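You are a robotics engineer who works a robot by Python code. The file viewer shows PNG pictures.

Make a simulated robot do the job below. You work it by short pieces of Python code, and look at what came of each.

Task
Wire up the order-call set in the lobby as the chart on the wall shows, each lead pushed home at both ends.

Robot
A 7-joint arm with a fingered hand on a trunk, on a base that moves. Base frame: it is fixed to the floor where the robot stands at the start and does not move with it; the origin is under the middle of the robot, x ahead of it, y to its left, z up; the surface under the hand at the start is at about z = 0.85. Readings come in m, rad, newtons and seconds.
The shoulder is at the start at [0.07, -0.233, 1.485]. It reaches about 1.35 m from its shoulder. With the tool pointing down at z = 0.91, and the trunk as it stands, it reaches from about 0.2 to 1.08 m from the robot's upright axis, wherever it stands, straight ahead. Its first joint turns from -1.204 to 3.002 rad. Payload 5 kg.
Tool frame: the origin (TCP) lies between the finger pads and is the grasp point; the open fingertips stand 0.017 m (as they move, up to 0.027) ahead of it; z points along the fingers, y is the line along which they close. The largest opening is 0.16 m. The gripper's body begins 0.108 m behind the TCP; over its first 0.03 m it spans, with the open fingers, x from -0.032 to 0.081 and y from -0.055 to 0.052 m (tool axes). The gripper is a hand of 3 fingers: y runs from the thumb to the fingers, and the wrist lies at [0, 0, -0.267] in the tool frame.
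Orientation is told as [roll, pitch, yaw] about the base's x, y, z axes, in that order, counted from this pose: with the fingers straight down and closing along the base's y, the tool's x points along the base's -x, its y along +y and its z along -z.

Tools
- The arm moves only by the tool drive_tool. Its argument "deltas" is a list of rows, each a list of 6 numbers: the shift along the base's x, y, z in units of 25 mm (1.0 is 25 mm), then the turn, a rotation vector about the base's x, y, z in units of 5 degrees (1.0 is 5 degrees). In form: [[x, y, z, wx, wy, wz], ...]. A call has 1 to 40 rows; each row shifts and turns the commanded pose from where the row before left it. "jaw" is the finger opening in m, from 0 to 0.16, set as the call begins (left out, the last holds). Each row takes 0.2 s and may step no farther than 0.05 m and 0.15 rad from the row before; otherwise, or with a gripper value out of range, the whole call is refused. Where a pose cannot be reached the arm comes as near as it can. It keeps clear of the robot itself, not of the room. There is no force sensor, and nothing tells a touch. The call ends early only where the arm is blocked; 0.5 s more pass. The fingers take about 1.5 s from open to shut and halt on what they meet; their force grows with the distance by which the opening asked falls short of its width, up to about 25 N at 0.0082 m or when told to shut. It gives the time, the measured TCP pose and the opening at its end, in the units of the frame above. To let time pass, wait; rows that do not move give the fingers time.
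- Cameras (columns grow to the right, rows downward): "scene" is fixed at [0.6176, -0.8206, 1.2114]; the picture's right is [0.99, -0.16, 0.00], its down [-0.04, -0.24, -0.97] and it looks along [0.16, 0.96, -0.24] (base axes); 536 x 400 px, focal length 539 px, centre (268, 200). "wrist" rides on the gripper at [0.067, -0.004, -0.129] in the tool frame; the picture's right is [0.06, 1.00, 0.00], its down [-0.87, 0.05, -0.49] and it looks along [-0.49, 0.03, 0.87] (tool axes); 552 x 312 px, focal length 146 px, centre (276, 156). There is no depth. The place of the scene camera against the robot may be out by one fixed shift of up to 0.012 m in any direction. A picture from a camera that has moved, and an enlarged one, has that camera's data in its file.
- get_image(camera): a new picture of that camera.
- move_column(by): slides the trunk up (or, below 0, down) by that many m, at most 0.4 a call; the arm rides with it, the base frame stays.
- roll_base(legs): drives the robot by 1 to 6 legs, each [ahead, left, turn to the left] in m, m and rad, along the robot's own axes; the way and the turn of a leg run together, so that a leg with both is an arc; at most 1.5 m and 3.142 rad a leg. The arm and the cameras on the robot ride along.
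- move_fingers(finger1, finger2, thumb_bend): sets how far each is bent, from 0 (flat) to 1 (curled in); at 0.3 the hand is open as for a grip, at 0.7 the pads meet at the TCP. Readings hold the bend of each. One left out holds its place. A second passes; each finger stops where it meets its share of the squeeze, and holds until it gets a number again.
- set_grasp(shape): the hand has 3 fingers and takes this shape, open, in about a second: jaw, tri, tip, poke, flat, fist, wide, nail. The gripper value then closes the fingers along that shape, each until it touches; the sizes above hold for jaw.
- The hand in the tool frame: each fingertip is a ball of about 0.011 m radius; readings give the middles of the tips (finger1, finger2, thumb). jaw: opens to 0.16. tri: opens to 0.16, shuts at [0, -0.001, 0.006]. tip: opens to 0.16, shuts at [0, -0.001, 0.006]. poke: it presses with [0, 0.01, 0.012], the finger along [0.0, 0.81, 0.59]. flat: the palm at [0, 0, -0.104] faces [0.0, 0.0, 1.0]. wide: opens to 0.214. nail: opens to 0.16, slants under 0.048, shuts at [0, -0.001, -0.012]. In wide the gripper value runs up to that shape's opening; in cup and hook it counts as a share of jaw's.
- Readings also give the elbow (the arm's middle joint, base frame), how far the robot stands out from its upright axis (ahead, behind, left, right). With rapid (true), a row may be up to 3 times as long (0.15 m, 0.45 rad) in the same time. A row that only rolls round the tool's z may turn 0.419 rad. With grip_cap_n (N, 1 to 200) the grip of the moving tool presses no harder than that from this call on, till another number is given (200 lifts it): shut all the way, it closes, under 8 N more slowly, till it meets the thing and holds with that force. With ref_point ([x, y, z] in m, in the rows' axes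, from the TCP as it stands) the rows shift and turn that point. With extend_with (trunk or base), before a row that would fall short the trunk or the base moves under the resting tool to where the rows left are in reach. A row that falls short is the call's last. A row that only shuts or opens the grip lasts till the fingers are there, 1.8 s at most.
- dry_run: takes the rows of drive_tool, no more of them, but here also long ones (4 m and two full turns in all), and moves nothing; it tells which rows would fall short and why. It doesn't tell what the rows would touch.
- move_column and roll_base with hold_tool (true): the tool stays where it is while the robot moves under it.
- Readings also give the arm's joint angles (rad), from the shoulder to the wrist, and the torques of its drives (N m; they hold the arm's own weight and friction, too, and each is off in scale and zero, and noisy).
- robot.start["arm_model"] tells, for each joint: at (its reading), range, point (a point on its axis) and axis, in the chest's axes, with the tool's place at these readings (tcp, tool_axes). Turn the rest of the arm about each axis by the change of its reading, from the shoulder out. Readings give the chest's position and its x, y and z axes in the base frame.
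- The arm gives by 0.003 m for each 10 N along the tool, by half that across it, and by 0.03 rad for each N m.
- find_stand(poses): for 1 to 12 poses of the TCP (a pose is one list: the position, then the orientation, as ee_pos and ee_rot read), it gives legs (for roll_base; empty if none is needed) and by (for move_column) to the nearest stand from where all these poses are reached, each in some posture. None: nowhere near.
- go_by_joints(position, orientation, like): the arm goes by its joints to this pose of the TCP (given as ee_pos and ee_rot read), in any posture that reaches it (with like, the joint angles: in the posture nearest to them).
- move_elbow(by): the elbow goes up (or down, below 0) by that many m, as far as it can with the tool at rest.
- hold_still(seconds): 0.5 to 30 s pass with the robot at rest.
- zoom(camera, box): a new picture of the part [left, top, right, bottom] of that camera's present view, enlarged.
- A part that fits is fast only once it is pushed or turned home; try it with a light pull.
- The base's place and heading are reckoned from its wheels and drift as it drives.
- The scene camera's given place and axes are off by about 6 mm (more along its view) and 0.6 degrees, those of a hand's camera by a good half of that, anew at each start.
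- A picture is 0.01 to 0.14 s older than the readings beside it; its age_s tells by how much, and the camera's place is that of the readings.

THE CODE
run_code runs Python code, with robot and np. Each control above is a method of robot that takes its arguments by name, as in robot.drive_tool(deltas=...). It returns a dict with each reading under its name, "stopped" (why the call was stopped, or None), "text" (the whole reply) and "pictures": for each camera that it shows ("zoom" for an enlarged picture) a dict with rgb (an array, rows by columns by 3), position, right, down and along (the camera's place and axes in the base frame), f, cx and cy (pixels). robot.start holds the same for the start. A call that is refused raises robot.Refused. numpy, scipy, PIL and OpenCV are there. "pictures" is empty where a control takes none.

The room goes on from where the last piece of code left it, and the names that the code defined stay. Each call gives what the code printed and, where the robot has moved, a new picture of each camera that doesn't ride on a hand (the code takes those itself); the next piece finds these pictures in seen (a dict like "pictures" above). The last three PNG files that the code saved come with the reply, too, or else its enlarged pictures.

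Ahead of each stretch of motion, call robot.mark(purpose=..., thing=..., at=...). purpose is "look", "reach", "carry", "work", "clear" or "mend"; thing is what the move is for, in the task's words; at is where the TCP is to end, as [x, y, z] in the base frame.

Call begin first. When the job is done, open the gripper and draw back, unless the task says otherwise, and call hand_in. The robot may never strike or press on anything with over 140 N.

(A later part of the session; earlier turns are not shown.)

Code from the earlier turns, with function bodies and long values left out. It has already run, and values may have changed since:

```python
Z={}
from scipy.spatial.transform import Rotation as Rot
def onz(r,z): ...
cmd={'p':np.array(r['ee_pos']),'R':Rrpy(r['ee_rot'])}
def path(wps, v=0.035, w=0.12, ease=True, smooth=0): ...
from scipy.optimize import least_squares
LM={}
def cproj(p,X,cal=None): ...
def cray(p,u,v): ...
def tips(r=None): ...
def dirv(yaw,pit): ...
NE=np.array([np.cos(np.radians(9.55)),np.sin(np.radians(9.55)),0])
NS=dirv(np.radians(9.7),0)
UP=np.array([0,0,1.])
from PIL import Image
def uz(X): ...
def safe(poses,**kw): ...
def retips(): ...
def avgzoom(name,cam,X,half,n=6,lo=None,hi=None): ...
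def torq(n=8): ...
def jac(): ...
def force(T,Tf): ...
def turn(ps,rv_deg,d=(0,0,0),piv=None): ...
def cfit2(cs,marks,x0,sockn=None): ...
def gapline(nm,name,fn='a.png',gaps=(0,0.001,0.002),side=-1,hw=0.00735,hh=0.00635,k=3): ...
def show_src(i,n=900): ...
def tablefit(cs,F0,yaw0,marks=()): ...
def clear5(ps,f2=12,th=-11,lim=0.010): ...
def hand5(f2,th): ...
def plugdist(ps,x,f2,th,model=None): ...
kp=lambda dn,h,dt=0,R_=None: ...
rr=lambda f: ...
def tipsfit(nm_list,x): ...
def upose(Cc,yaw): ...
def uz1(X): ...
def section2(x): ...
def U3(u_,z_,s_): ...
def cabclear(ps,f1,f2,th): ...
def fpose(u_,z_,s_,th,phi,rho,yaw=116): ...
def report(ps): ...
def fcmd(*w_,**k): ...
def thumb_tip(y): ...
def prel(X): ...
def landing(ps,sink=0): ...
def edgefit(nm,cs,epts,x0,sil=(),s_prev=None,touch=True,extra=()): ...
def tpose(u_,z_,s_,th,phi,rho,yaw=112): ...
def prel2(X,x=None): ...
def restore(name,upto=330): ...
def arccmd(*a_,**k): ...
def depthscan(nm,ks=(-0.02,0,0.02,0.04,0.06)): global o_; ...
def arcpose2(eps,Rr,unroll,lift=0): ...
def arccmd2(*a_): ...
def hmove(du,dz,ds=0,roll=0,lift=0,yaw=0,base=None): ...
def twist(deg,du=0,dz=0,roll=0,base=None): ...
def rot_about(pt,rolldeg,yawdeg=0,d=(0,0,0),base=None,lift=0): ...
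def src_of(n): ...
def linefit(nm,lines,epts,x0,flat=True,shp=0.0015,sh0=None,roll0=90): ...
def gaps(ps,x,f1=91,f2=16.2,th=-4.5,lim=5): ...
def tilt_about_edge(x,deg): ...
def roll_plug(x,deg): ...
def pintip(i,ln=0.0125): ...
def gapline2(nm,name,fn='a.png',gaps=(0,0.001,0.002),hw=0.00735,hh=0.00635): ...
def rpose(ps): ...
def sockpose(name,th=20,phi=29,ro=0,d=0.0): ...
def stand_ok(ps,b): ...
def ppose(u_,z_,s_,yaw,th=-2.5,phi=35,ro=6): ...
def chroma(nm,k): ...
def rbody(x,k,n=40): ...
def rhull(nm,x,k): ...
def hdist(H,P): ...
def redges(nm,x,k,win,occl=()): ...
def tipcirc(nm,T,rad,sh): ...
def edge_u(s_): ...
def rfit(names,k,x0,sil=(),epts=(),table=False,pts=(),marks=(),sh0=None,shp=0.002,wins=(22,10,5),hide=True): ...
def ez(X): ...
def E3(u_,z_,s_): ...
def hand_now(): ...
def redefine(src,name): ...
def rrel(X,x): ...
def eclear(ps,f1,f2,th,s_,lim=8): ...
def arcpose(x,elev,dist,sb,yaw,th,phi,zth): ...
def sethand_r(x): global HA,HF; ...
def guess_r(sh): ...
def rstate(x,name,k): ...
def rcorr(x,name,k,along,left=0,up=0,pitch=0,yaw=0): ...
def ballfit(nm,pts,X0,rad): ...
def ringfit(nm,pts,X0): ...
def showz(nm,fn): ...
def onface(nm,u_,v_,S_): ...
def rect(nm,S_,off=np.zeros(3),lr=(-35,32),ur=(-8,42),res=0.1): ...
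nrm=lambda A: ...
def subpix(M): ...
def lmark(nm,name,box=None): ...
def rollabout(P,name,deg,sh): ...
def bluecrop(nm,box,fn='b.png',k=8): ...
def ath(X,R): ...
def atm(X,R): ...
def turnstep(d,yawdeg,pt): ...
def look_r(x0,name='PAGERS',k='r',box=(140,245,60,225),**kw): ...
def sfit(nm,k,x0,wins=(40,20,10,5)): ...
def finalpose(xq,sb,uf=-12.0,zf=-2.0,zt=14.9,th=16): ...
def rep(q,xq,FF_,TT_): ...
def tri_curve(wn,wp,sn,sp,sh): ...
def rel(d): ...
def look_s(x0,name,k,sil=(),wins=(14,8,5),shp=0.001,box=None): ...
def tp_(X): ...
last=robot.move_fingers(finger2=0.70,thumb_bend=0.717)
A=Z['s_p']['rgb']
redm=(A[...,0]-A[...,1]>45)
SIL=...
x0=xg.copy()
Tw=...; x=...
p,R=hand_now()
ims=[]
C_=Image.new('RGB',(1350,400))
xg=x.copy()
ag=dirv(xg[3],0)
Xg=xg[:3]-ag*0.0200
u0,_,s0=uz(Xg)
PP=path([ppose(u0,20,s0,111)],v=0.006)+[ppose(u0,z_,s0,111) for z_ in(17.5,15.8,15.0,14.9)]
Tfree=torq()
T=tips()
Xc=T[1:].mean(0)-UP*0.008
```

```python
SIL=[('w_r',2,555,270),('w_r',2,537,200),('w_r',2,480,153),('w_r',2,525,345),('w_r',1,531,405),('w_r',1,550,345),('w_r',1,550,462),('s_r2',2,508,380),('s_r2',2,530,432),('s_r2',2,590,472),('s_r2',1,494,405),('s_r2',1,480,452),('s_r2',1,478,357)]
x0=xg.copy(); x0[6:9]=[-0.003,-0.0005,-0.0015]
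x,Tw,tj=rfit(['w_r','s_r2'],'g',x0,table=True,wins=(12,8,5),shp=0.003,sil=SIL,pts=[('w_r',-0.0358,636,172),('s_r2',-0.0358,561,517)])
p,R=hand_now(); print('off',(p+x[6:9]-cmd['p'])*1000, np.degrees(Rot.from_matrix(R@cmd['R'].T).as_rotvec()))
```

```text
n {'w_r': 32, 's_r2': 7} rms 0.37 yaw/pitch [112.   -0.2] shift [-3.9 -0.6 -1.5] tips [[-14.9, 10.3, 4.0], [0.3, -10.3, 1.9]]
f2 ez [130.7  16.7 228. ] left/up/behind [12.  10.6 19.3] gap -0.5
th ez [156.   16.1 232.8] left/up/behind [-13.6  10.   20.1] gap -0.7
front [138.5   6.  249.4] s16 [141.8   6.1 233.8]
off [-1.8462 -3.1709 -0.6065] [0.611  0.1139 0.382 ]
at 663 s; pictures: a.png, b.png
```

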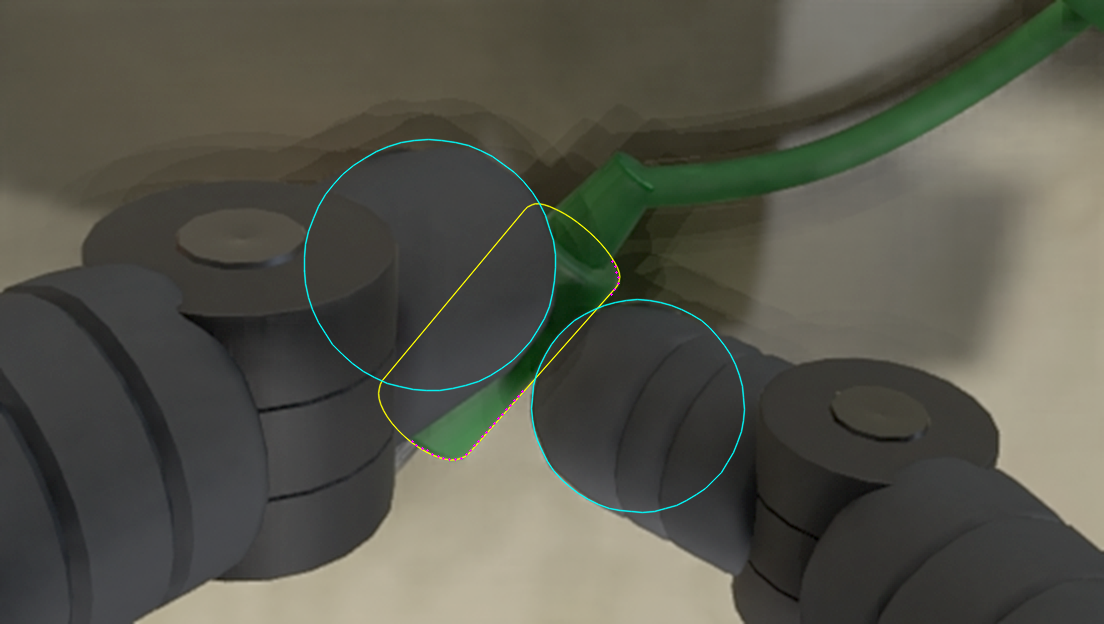

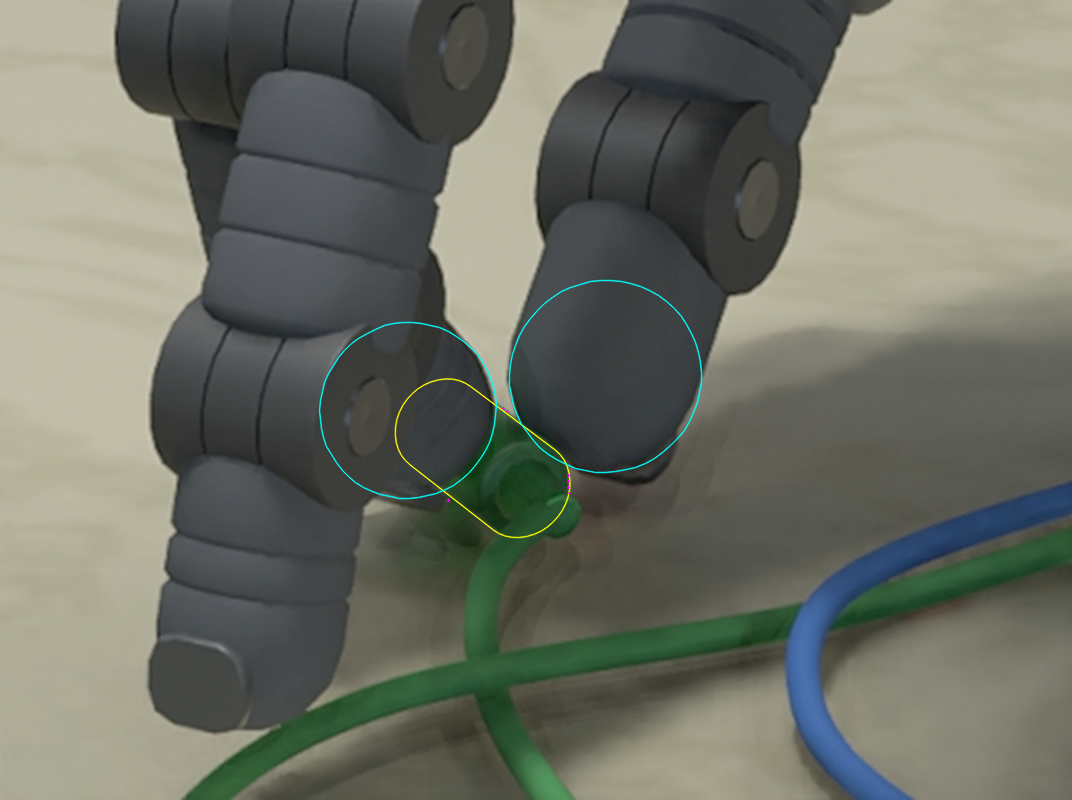

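```python
W=[ppose(u0-8,14.5,s0-1.5,110),ppose(80,14.2,s0-6,105),ppose(22,13.9,s0-4,100)]
PP=path(W,v=0.012,w=0.06,smooth=1.0); print(len(PP))
robot.mark(purpose='carry',thing='green lead, second plug: slide it to the counter edge',at=[float(v) for v in ppose(2,14,s0+60,98)[0]])
safe(PP); print(last['fingertips'],last['joint angles']); retips()
T=tips(); Xc=T[1:].mean(0)-UP*0.008
avgzoom('s_all','scene',np.array([0.66,0.03,0.856]),130,3)
avgzoom('w_r','wrist',Xc,52,4); avgzoom('s_r2','scene',Xc,36,4)
```

```text
13
err mm [ 0.4 -0.4  1.7] deg [ 0.3  -0.17  0.33]
[[0.0152, 0.0905, 0.0054], [-0.0149, 0.014, 0.0063], [-0.0009, -0.0074, 0.0012]] [1.422, 0.55, -2.073, 2.201, -1.216, -0.346, -0.749]
tips [[16.2, 90.5, 5.4], [-14.3, 6.6, 5.9], [0.7, -8.4, -0.2]]
at 667 s; pictures: scene, s_all.png, w_r.png, s_r2.png
```

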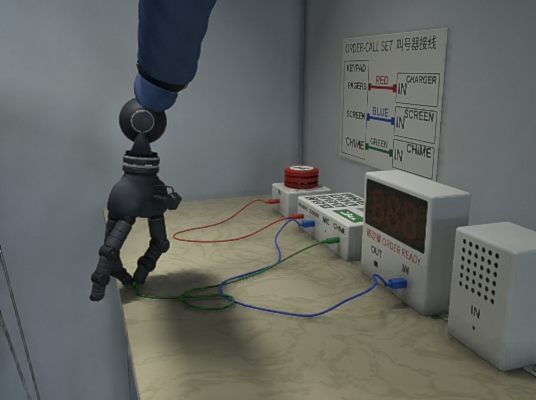

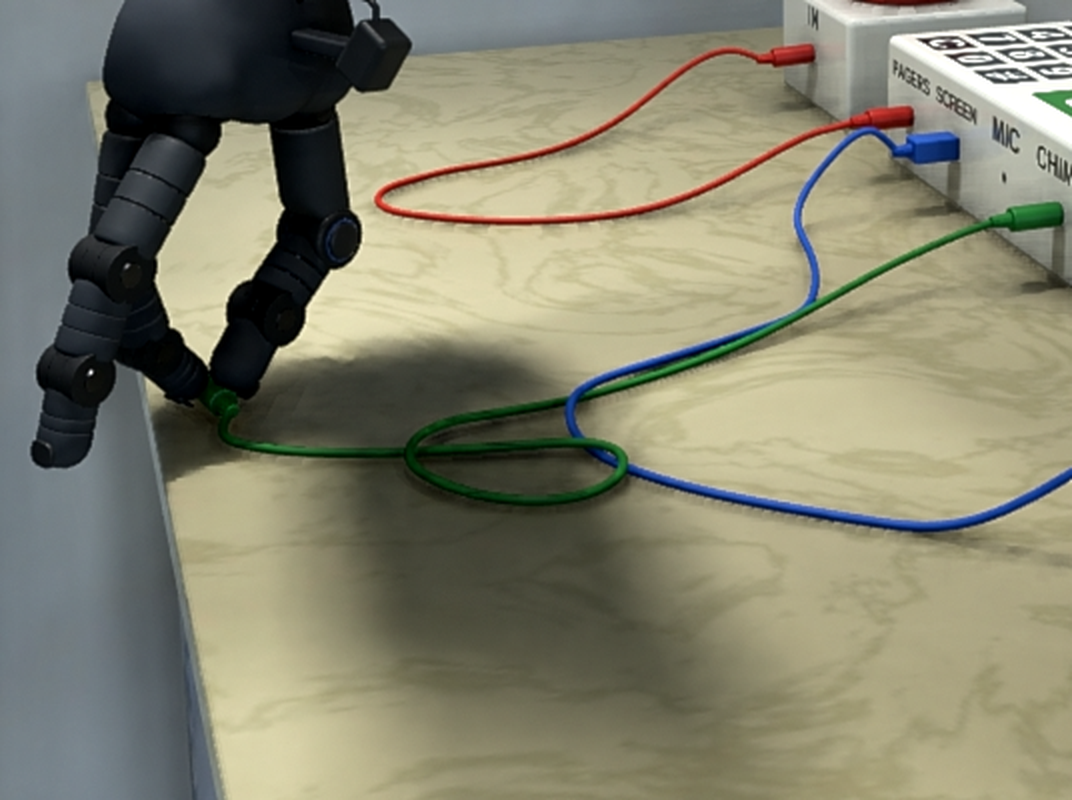

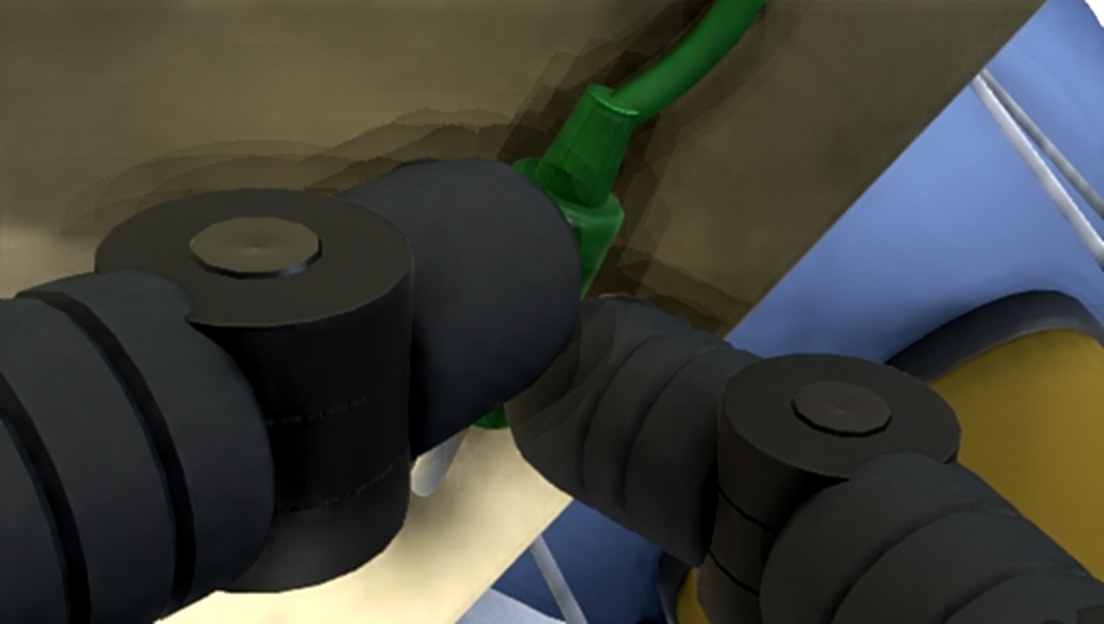

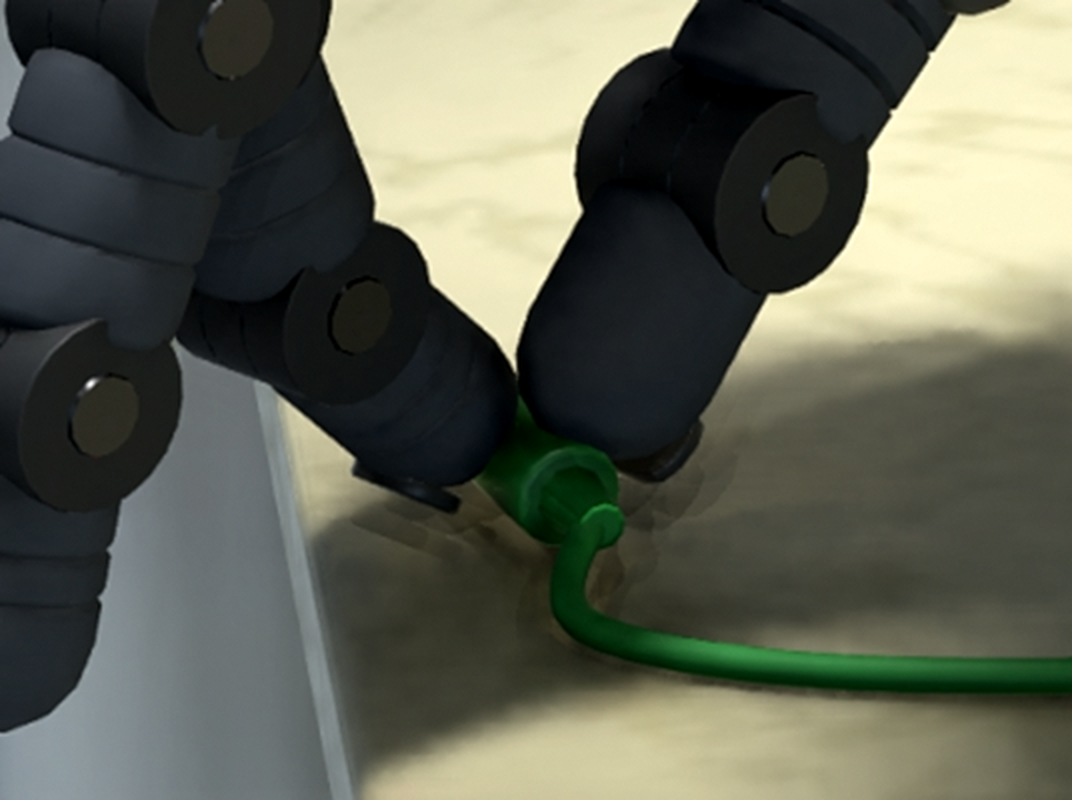

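```python
SIL=[('w_r',2,582,280),('w_r',2,565,213),('w_r',2,505,163),('w_r',2,555,358),('w_r',1,505,402),('w_r',1,523,460),('s_r2',2,517,365),('s_r2',2,538,420),('s_r2',2,640,458),('s_r2',1,516,400),('s_r2',1,502,445),('s_r2',1,500,352)]
EP=[('w_r',1043,3),('w_r',880,175),('w_r',730,335),('w_r',570,503),('w_r',458,620),('s_r2',277,400),('s_r2',320,600),('s_r2',358,790)]
x0=x.copy(); aq=dirv(np.radians(112),0); x0[:3]=Xc+aq*0.013-NE*0.002; x0[2]=0.8559; x0[3]=np.radians(112); x0[4]=0; x0[6:9]=[-0.002,0,-0.001]
x,Tw,tj=rfit(['w_r','s_r2'],'g',x0,table=True,wins=(30,15,8,5),shp=0.003,sil=SIL,epts=EP,pts=[('w_r',-0.0358,614,104),('s_r2',-0.0358,602,526),('w_r',0.01225,428,480)])
p,R=hand_now(); print('off',(p+x[6:9]-cmd['p'])*1000,last['bend']); retips()
```

```text
n {'w_r': 25, 's_r2': 18} rms 0.59 yaw/pitch [115.2  -1.2] shift [-2.9 -1.  -0.7] tips [[-16.1, 8.1, 5.9], [-0.1, -7.3, -0.0]]
f2 ez [ 13.5  15.  229.4] left/up/behind [10.8  9.   9.7] gap -2.4
th ez [ 35.8  18.8 225.7] left/up/behind [-9.6 12.6 19.3] gap -1.7
front [ 21.5   5.8 241.5] s16 [ 25.7   6.1 226.1]
off [-0.4306 -2.0275  0.8293] [0.3, 0.68, 0.69]
tips [[16.2, 90.5, 5.4], [-14.2, 6.5, 5.9], [0.7, -8.4, -0.2]]
at 667 s; pictures: scene, a.png, b.png
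```

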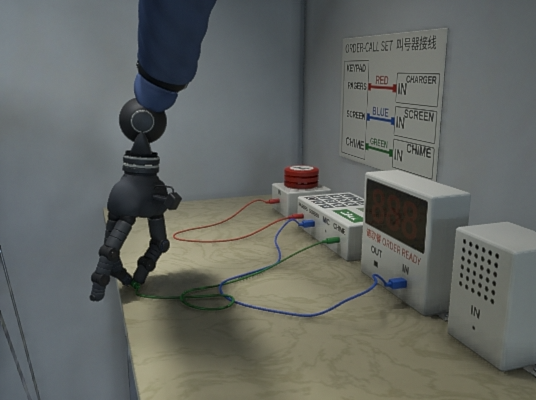

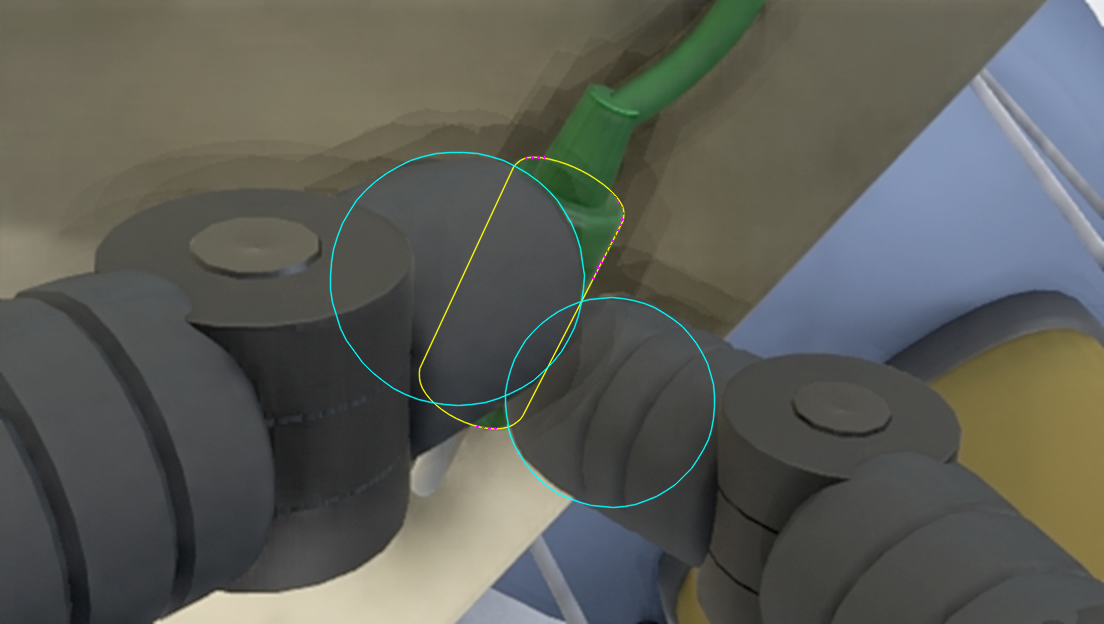

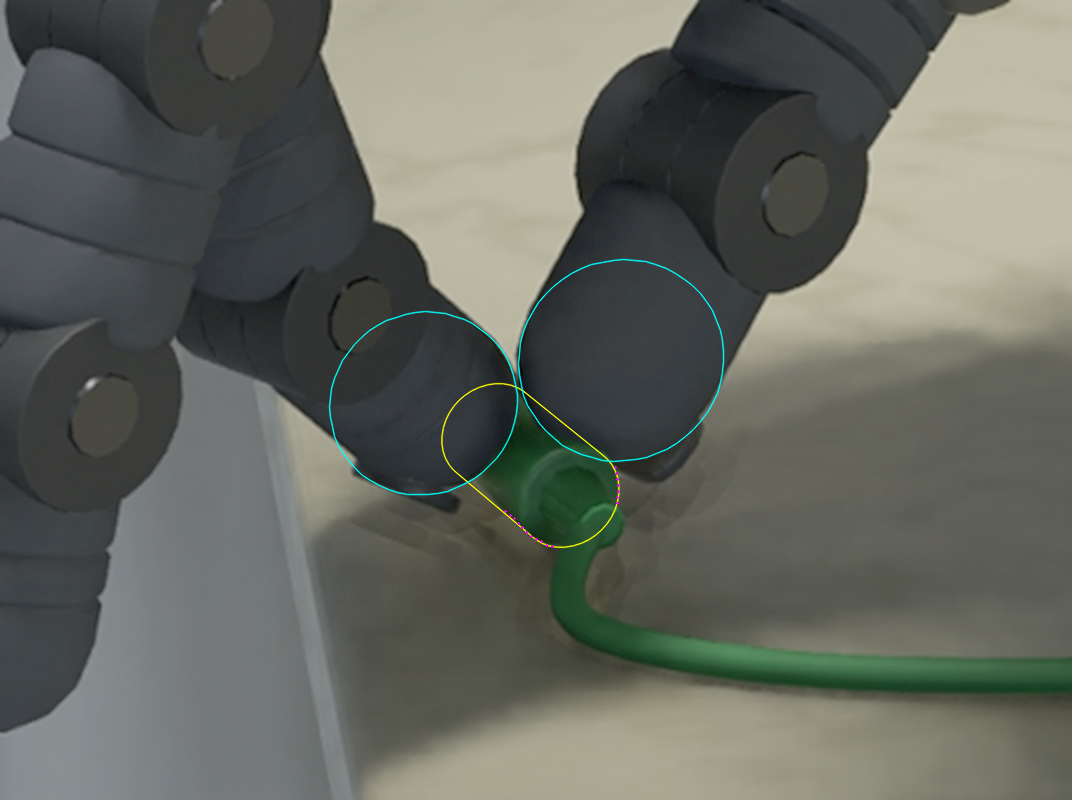

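```python
W=[ppose(17,14.3,s0+12,100),ppose(8,14.4,s0+62,99)]
PP=path(W,v=0.015,w=0.06,smooth=1.0); print(len(PP))
safe(PP); print(last['fingertips'],last['bend']); retips()
T=tips(); Xc=T[1:].mean(0)-UP*0.008
avgzoom('s_all','scene',np.array([0.62,0.06,0.856]),110,3)
avgzoom('w_r','wrist',Xc,52,4); avgzoom('s_r2','scene',Xc,36,4)
```

```text
7
err mm [1.6 0.6 2.5] deg [ 0.3  -0.09  0.18]
[[0.0152, 0.0905, 0.0054], [-0.0156, 0.0063, 0.0062], [-0.0009, -0.0074, 0.0012]] [0.3, 0.71, 0.69]
tips [[16.1, 90.5, 5.6], [-14.2, 5.6, 5.1], [0.6, -8.4, -0.0]]
at 669 s; pictures: scene, s_all.png, w_r.png, s_r2.png
```

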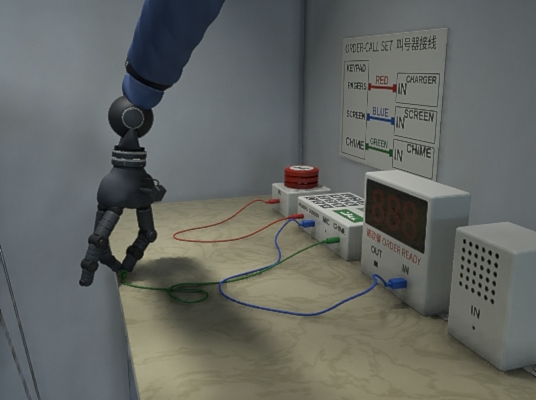

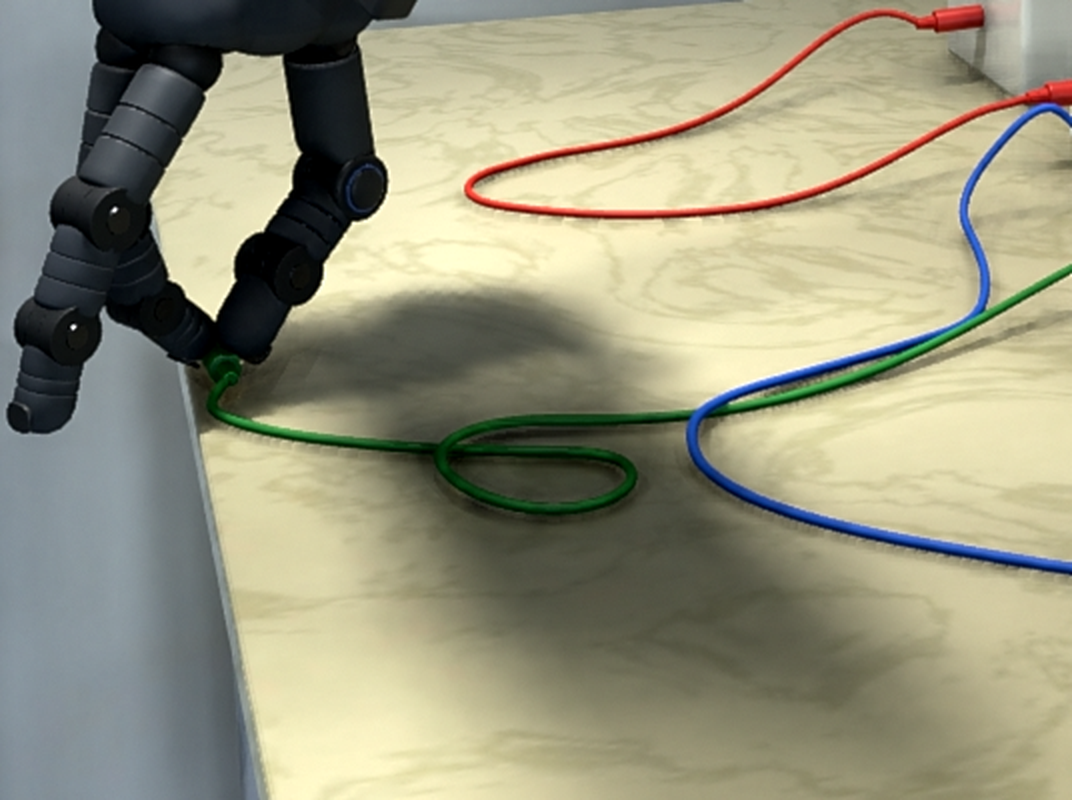

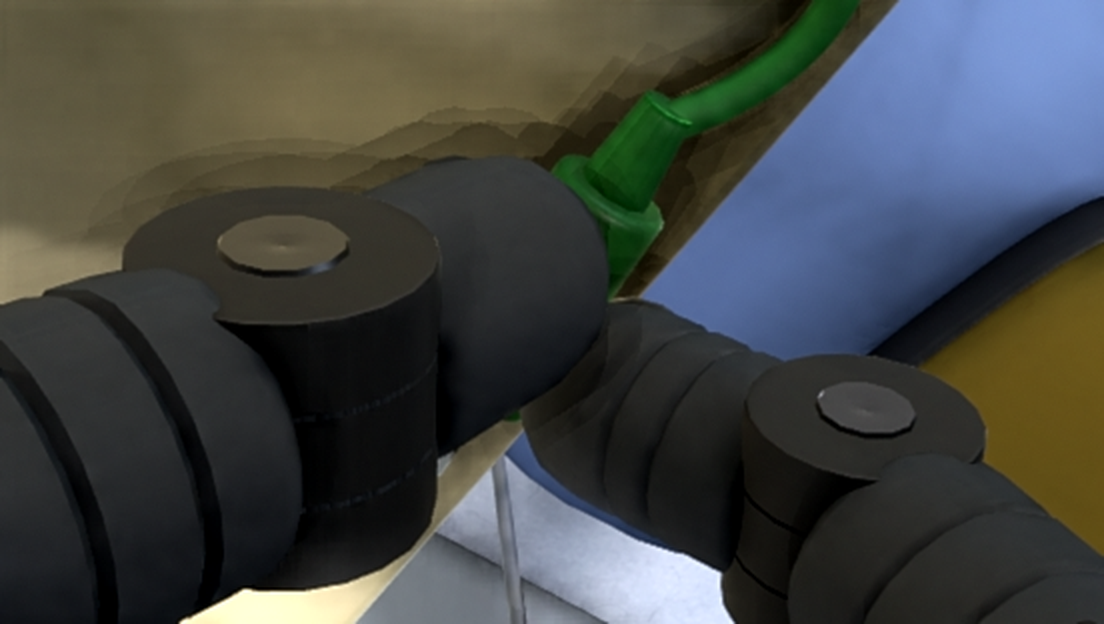

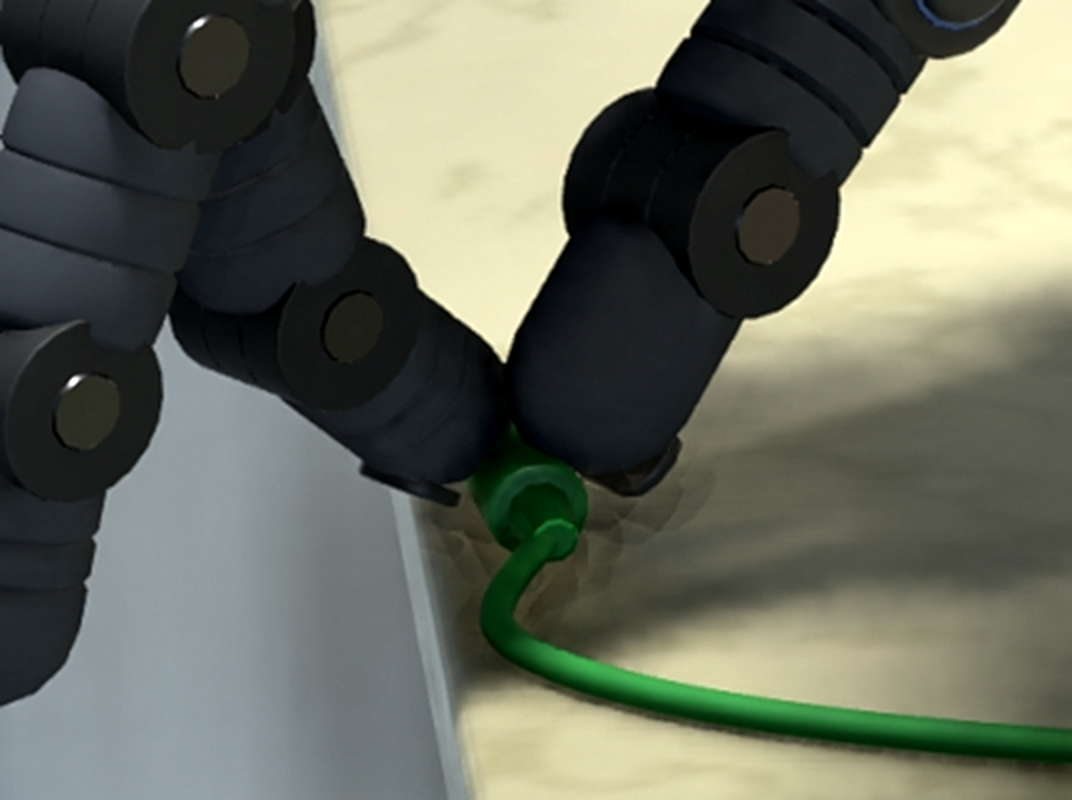

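```python
SIL=[('w_r',2,609,280),('w_r',2,592,213),('w_r',2,532,162),('w_r',2,580,358),('w_r',1,522,405),('w_r',1,540,462),('s_r2',2,508,385),('s_r2',2,528,437),('s_r2',2,600,473),('s_r2',1,494,445),('s_r2',1,494,355)]
EP=[('w_r',897,2),('w_r',770,148),('w_r',637,297),('w_r',500,457),('w_r',358,620),('s_r2',322,10),('s_r2',362,215),('s_r2',415,510),('s_r2',470,790)]
x0=x.copy(); aq=dirv(np.radians(108),0); x0[:3]=Xc+aq*0.013; x0[2]=0.8559; x0[3]=np.radians(108); x0[4]=0; x0[6:9]=[-0.003,-0.001,-0.001]
x,Tw,tj=rfit(['w_r','s_r2'],'g',x0,table=True,wins=(30,15,8,5),shp=0.003,sil=SIL,epts=EP,pts=[('w_r',-0.0358,669,108),('s_r2',-0.0358,556,540)])
p,R=hand_now(); print('off',(p+x[6:9]-cmd['p'])*1000,last['bend'])
G2=[(228,380),(213,405),(235,422),(300,437),(370,444),(445,450),(540,452),(610,458),(633,478),(610,500),(545,511),(480,497),(445,472),(445,448),(480,428),(560,419),(700,414),(800,395)]
Pw=np.array([onz(cray('s_all',u,v),0.852) for u,v in G2]); print([ez(q)[[0,2]].round().tolist() for q in Pw])
```

```text
n {'w_r': 26, 's_r2': 29} rms 0.68 yaw/pitch [106.   -0.4] shift [-1.9 -1.  -0.7] tips [[-15.7, 7.1, 3.7], [0.2, -7.6, -0.9]]
f2 ez [  1.   16.6 295.9] left/up/behind [10.5 10.5 10.5] gap -1.6
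th ez [ 22.6  19.2 291.3] left/up/behind [-10.4  13.   17.5] gap -0.9
front [ 10.4   6.  307.4] s16 [ 12.1   6.1 291.5]
off [-0.7606 -2.2295 -0.1605] [0.3, 0.71, 0.69]
[[14.0, 282.0], [6.0, 259.0], [13.0, 240.0], [33.0, 219.0], [56.0, 204.0], [80.0, 191.0], [111.0, 178.0], [133.0, 165.0], [136.0, 146.0], [125.0, 131.0], [103.0, 129.0], [85.0, 147.0], [77.0, 172.0], [80.0, 192.0], [95.0, 206.0], [123.0, 205.0], [172.0, 193.0], [211.0, 199.0]]
at 669 s; pictures: a.png, b.png
```

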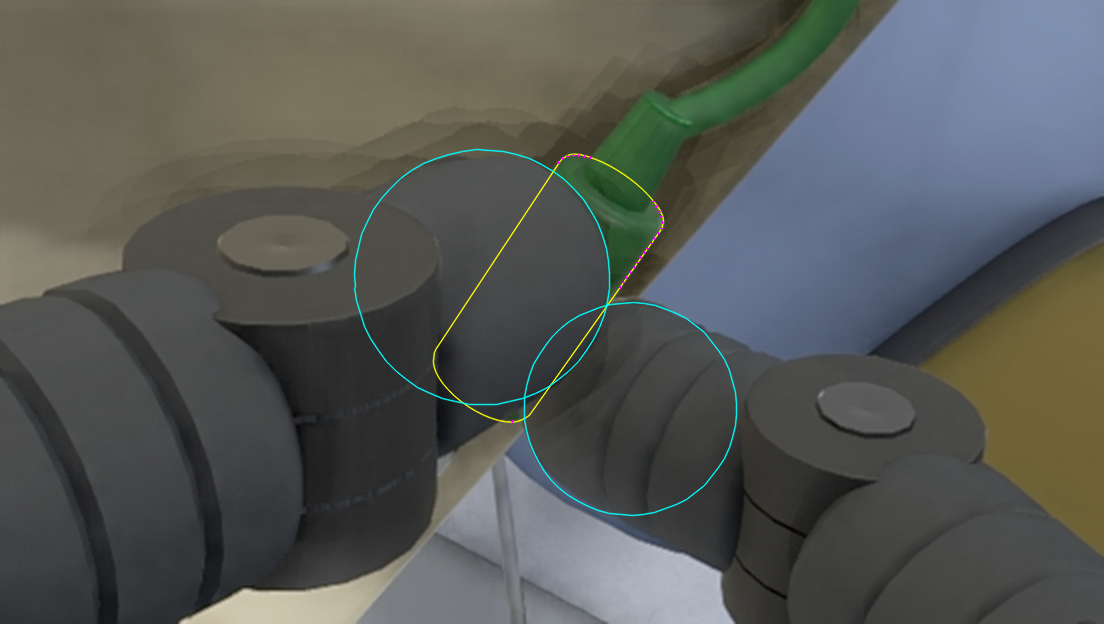

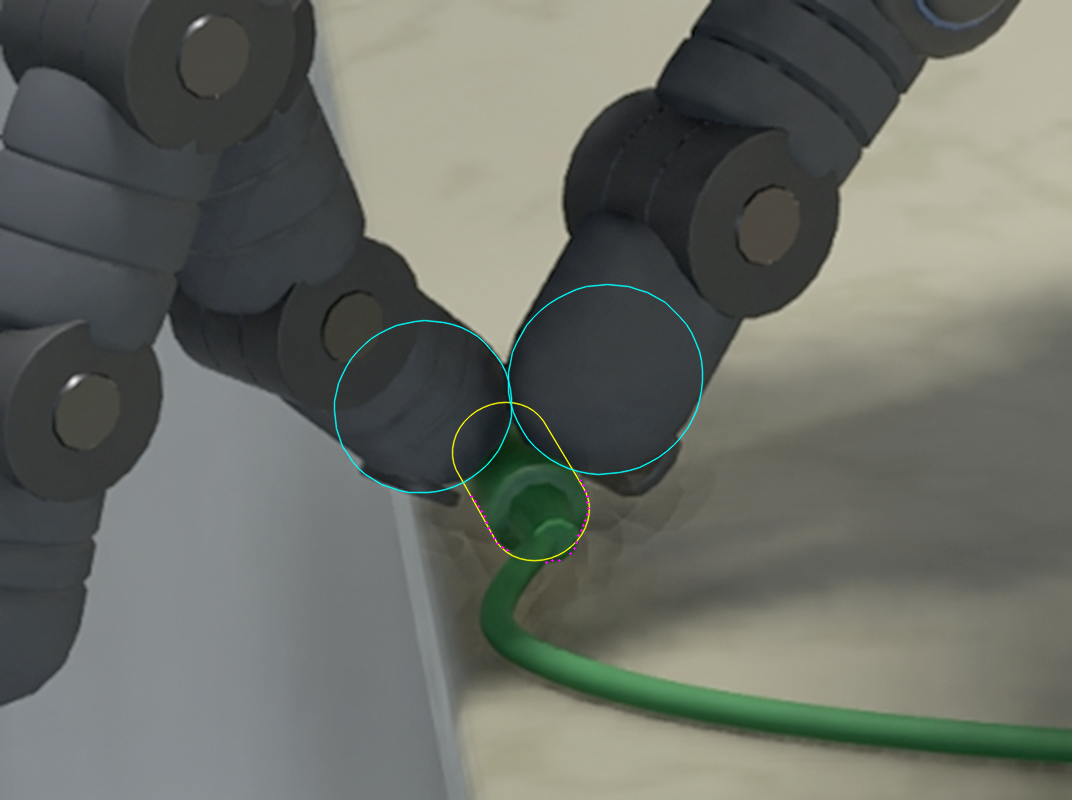

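```python
W=[ppose(4.6,14.4,s0+96,98),ppose(3.4,14.4,s0+92,97.5)]
PP=path(W[:1],v=0.013,w=0.06)+[W[1]]; print(len(PP))
safe(PP); print(last['fingertips'],last['bend']); retips()
T=tips(); Xc=T[1:].mean(0)-UP*0.008
avgzoom('s_all','scene',np.array([0.60,0.08,0.856]),110,3)
avgzoom('w_r','wrist',Xc,52,4); avgzoom('s_r2','scene',Xc,36,4)
```

```text
6
err mm [0.3 0.3 2. ] deg [ 0.4  -0.39  0.42]
[[0.0152, 0.0905, 0.0054], [-0.0156, 0.0063, 0.0062], [-0.0009, -0.0074, 0.0012]] [0.3, 0.71, 0.69]
tips [[16.3, 90.4, 5.6], [-14.1, 5.6, 5.1], [0.7, -8.4, -0.0]]
at 671 s; pictures: scene, s_all.png, w_r.png, s_r2.png
```

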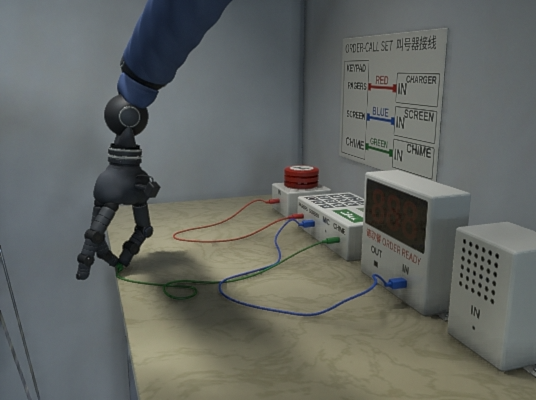

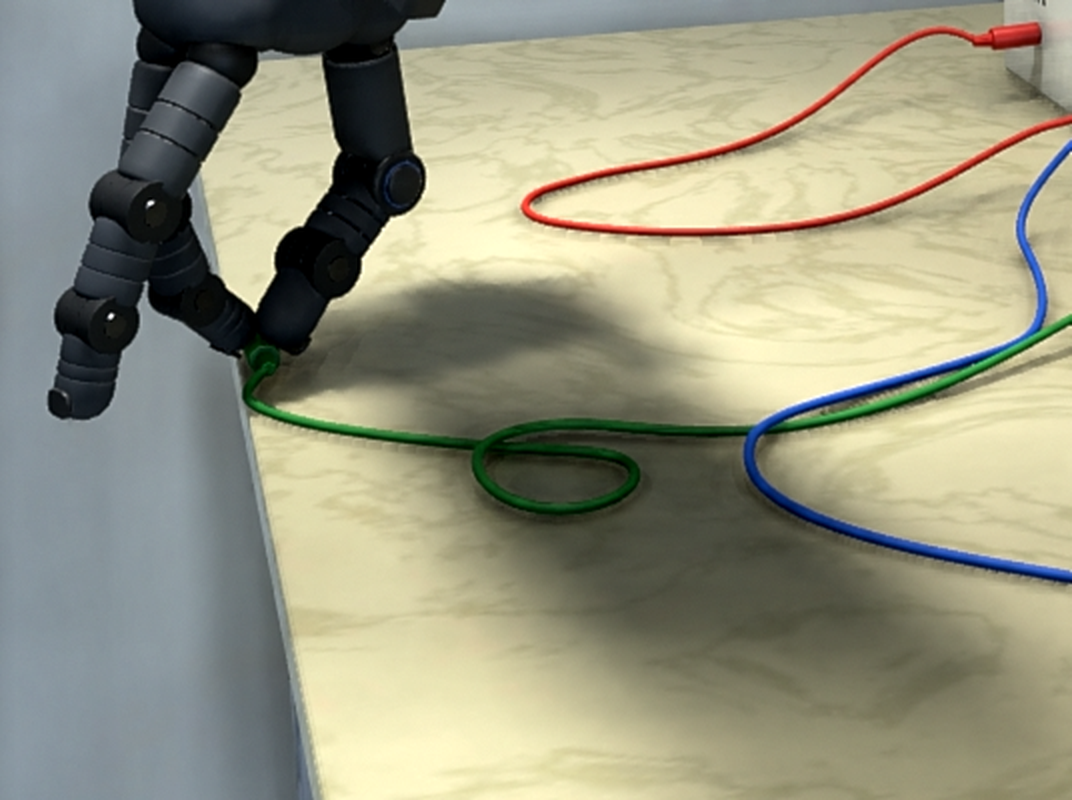

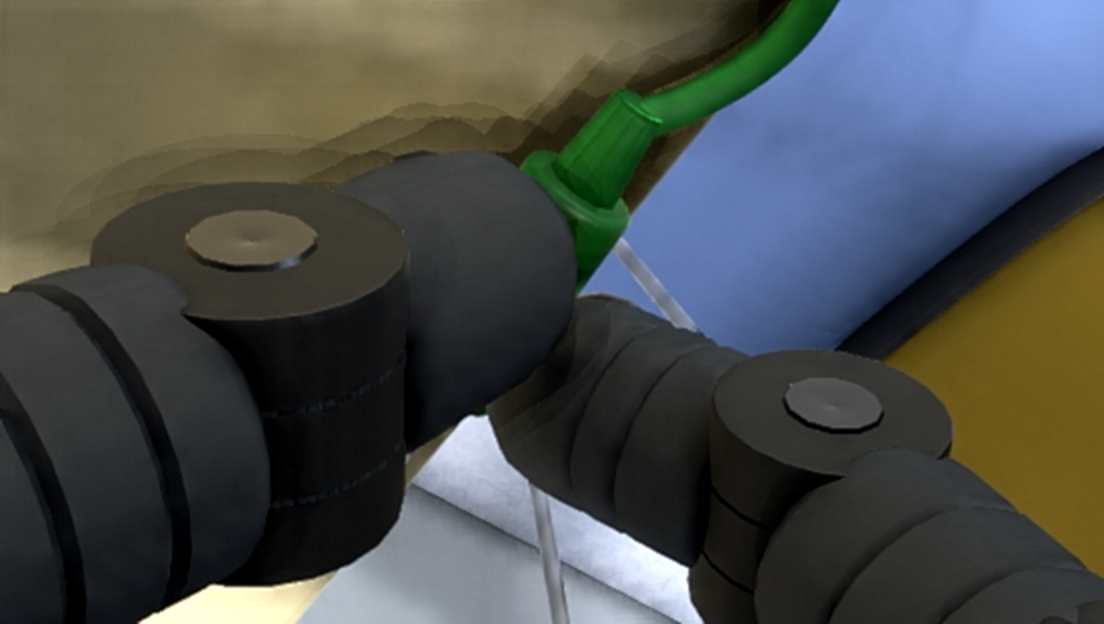

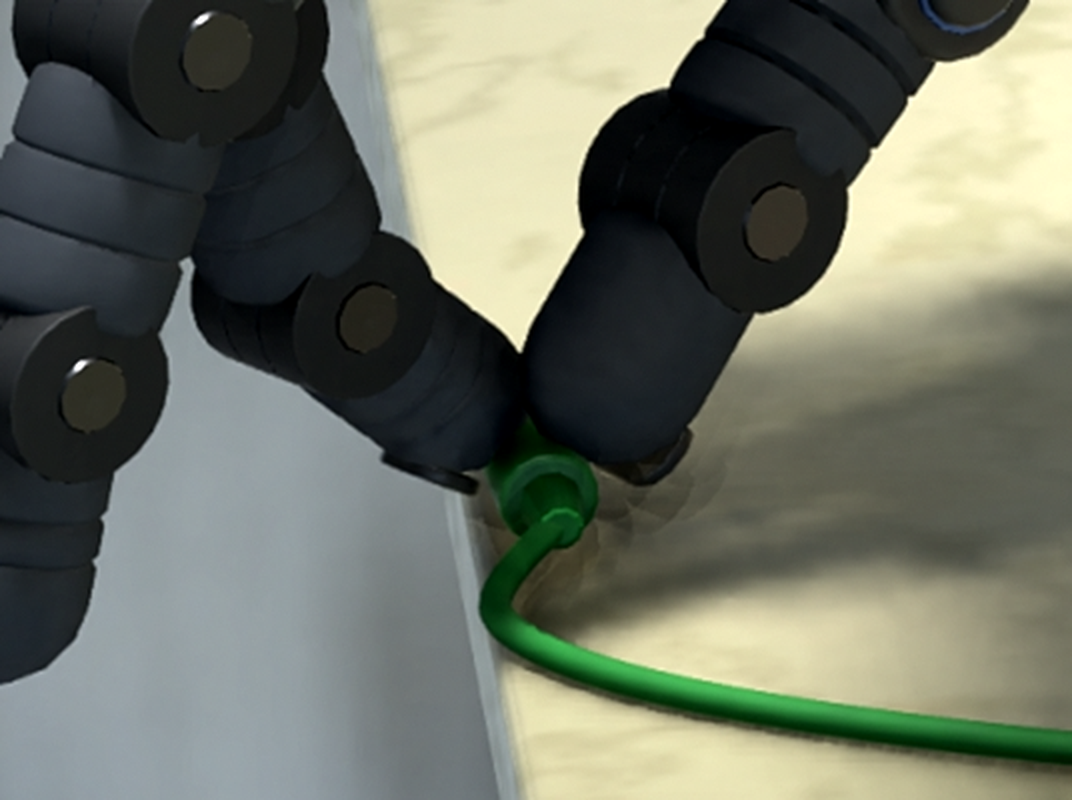

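```python
SIL=[('w_r',2,577,272),('w_r',2,560,207),('w_r',2,500,156),('w_r',2,548,350),('w_r',1,488,400),('w_r',1,506,457),('s_r2',2,524,378),('s_r2',2,544,430),('s_r2',2,615,463),('s_r2',1,510,435),('s_r2',1,510,345)]
EP=[('w_r',705,125),('w_r',633,212),('w_r',455,425),('w_r',408,484),('w_r',297,620),('s_r2',375,10),('s_r2',418,240),('s_r2',466,505),('s_r2',505,690),('s_r2',524,790)]
x0=x.copy(); aq=dirv(np.radians(104),0); x0[:3]=Xc+aq*0.013; x0[2]=0.8559; x0[3]=np.radians(104); x0[4]=0; x0[6:9]=[-0.002,-0.001,-0.001]
x,Tw,tj=rfit(['w_r','s_r2'],'g',x0,table=True,wins=(30,15,8,5),shp=0.003,sil=SIL,epts=EP,pts=[('w_r',-0.0358,641,106),('s_r2',-0.0358,563,528)])
p,R=hand_now(); print('off',(p+x[6:9]-cmd['p'])*1000,last['bend'])
G2=[(268,365),(247,395),(270,412),(330,428),(400,438),(480,445),(560,452),(615,457),(637,476),(615,500),(560,511),(505,497),(477,465),(490,442),(530,428),(600,426),(750,430),(850,413)]
Pw=np.array([onz(cray('s_all',u,v),0.852) for u,v in G2]); print([ez(q)[[0,2]].round().tolist() for q in Pw])
```

```text
n {'w_r': 14, 's_r2': 32} rms 0.65 yaw/pitch [103.5  -0.8] shift [-3.2 -1.4 -0.2] tips [[-15.8, 6.8, 3.8], [0.3, -7.8, -0.6]]
f2 ez [ -2.5  16.9 327. ] left/up/behind [10.6 10.9 10.9] gap -1.3
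th ez [ 18.8  19.4 321.7] left/up/behind [-10.4  13.3  17.6] gap -0.7
front [  7.4   5.9 338.4] s16 [  8.3   6.1 322.4]
off [-0.3698 -1.4933  0.4058] [0.3, 0.71, 0.69]
[[10.0, 319.0], [0.0, 290.0], [7.0, 270.0], [27.0, 247.0], [49.0, 229.0], [76.0, 213.0], [101.0, 198.0], [119.0, 187.0], [123.0, 168.0], [112.0, 151.0], [92.0, 148.0], [77.0, 165.0], [72.0, 196.0], [79.0, 215.0], [95.0, 223.0], [120.0, 217.0], [170.0, 196.0], [209.0, 199.0]]
at 671 s; pictures: a.png, b.png
```

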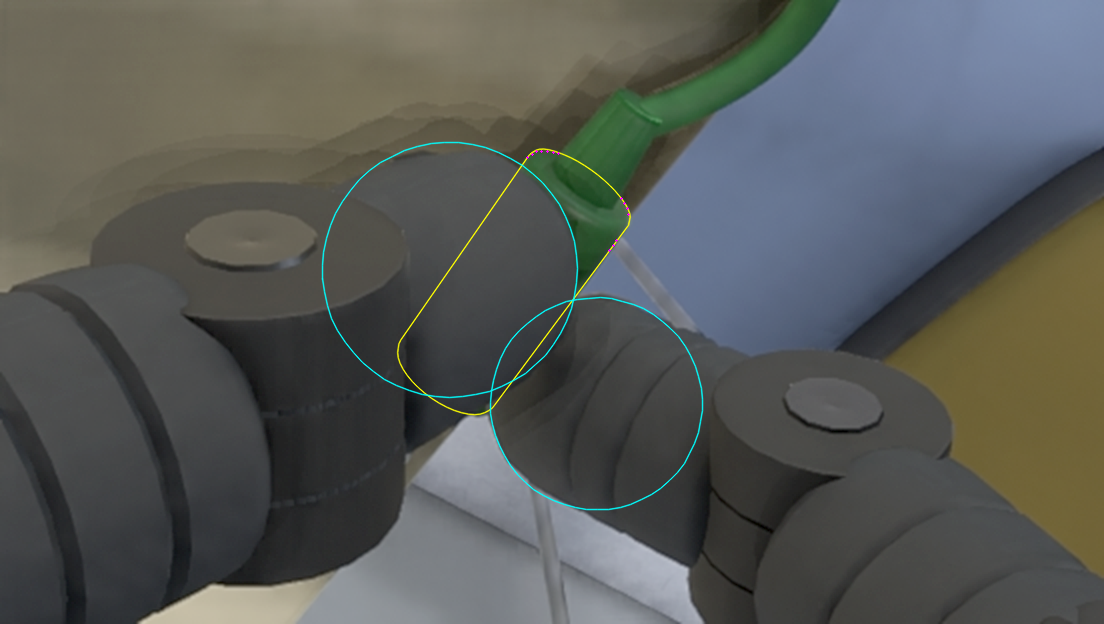

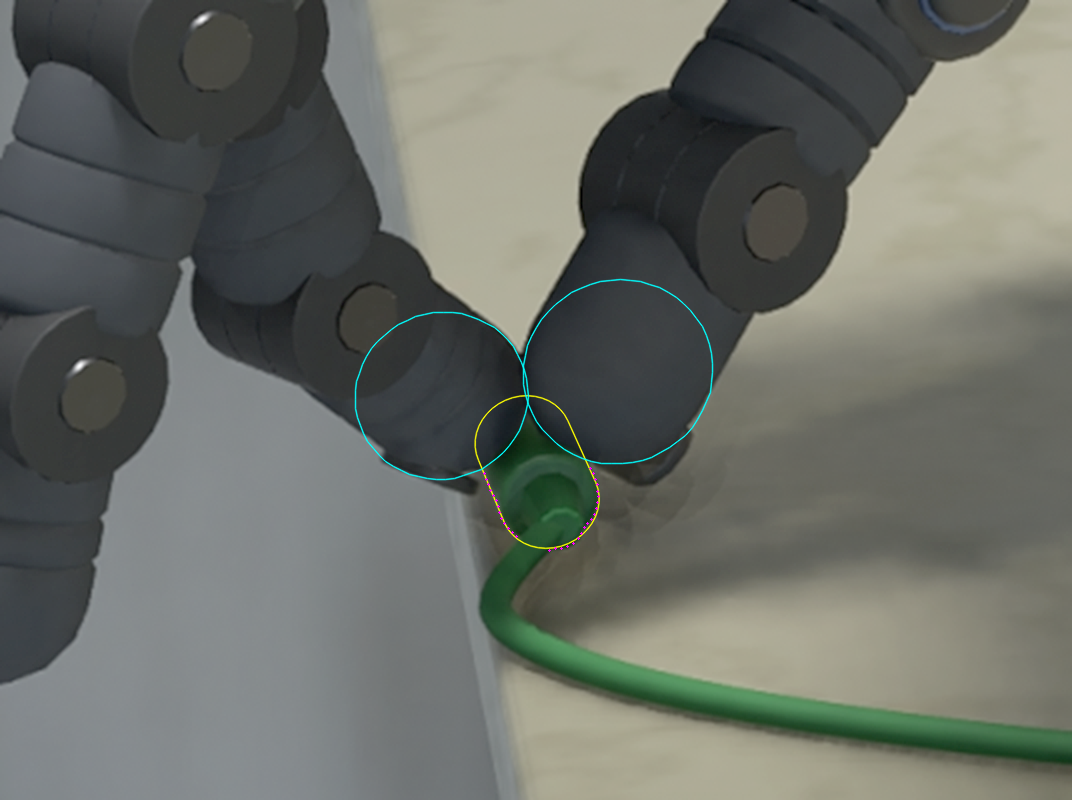

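```python
robot.mark(purpose='reach',thing='green lead, second plug (at its rear rim)',at=[float(v) for v in E3(-1,6,312)])
last=robot.move_fingers(finger2=0.675,thumb_bend=0.635); print(last['fingertips'],last['bend']); retips()
avgzoom('w_r','wrist',Xc,52,4); avgzoom('s_r2','scene',Xc,36,4)
x,Tw,tj=rfit(['w_r','s_r2'],'g',x,table=True,wins=(60,40,25,15,8,5),shp=0.001,epts=EP[:2]+EP[4:])
```

```text
[[0.0152, 0.0905, 0.0054], [-0.0144, 0.0176, 0.0074], [0.0003, -0.0234, 0.0045]] [0.3, 0.67, 0.64]
tips [[16.3, 90.4, 5.6], [-14.2, 16.6, 6.2], [0.6, -24.4, 3.8]]
n {'w_r': 105, 's_r2': 52} rms 0.98 yaw/pitch [110.7   1.1] shift [-1.2  0.4  0.1] tips [[-14.2, 16.6, 6.2], [0.6, -24.4, 3.8]]
f2 ez [ -9.7  16.6 321.4] left/up/behind [20.5 10.5 15.1] gap 6.6
th ez [ 32.8  14.5 331.7] left/up/behind [-23.    8.3  13.2] gap 6.9
front [  7.7   6.4 340.4] s16 [ 10.7   6.1 324.7]
at 672 s; pictures: scene, s_r2.png, a.png, b.png
```

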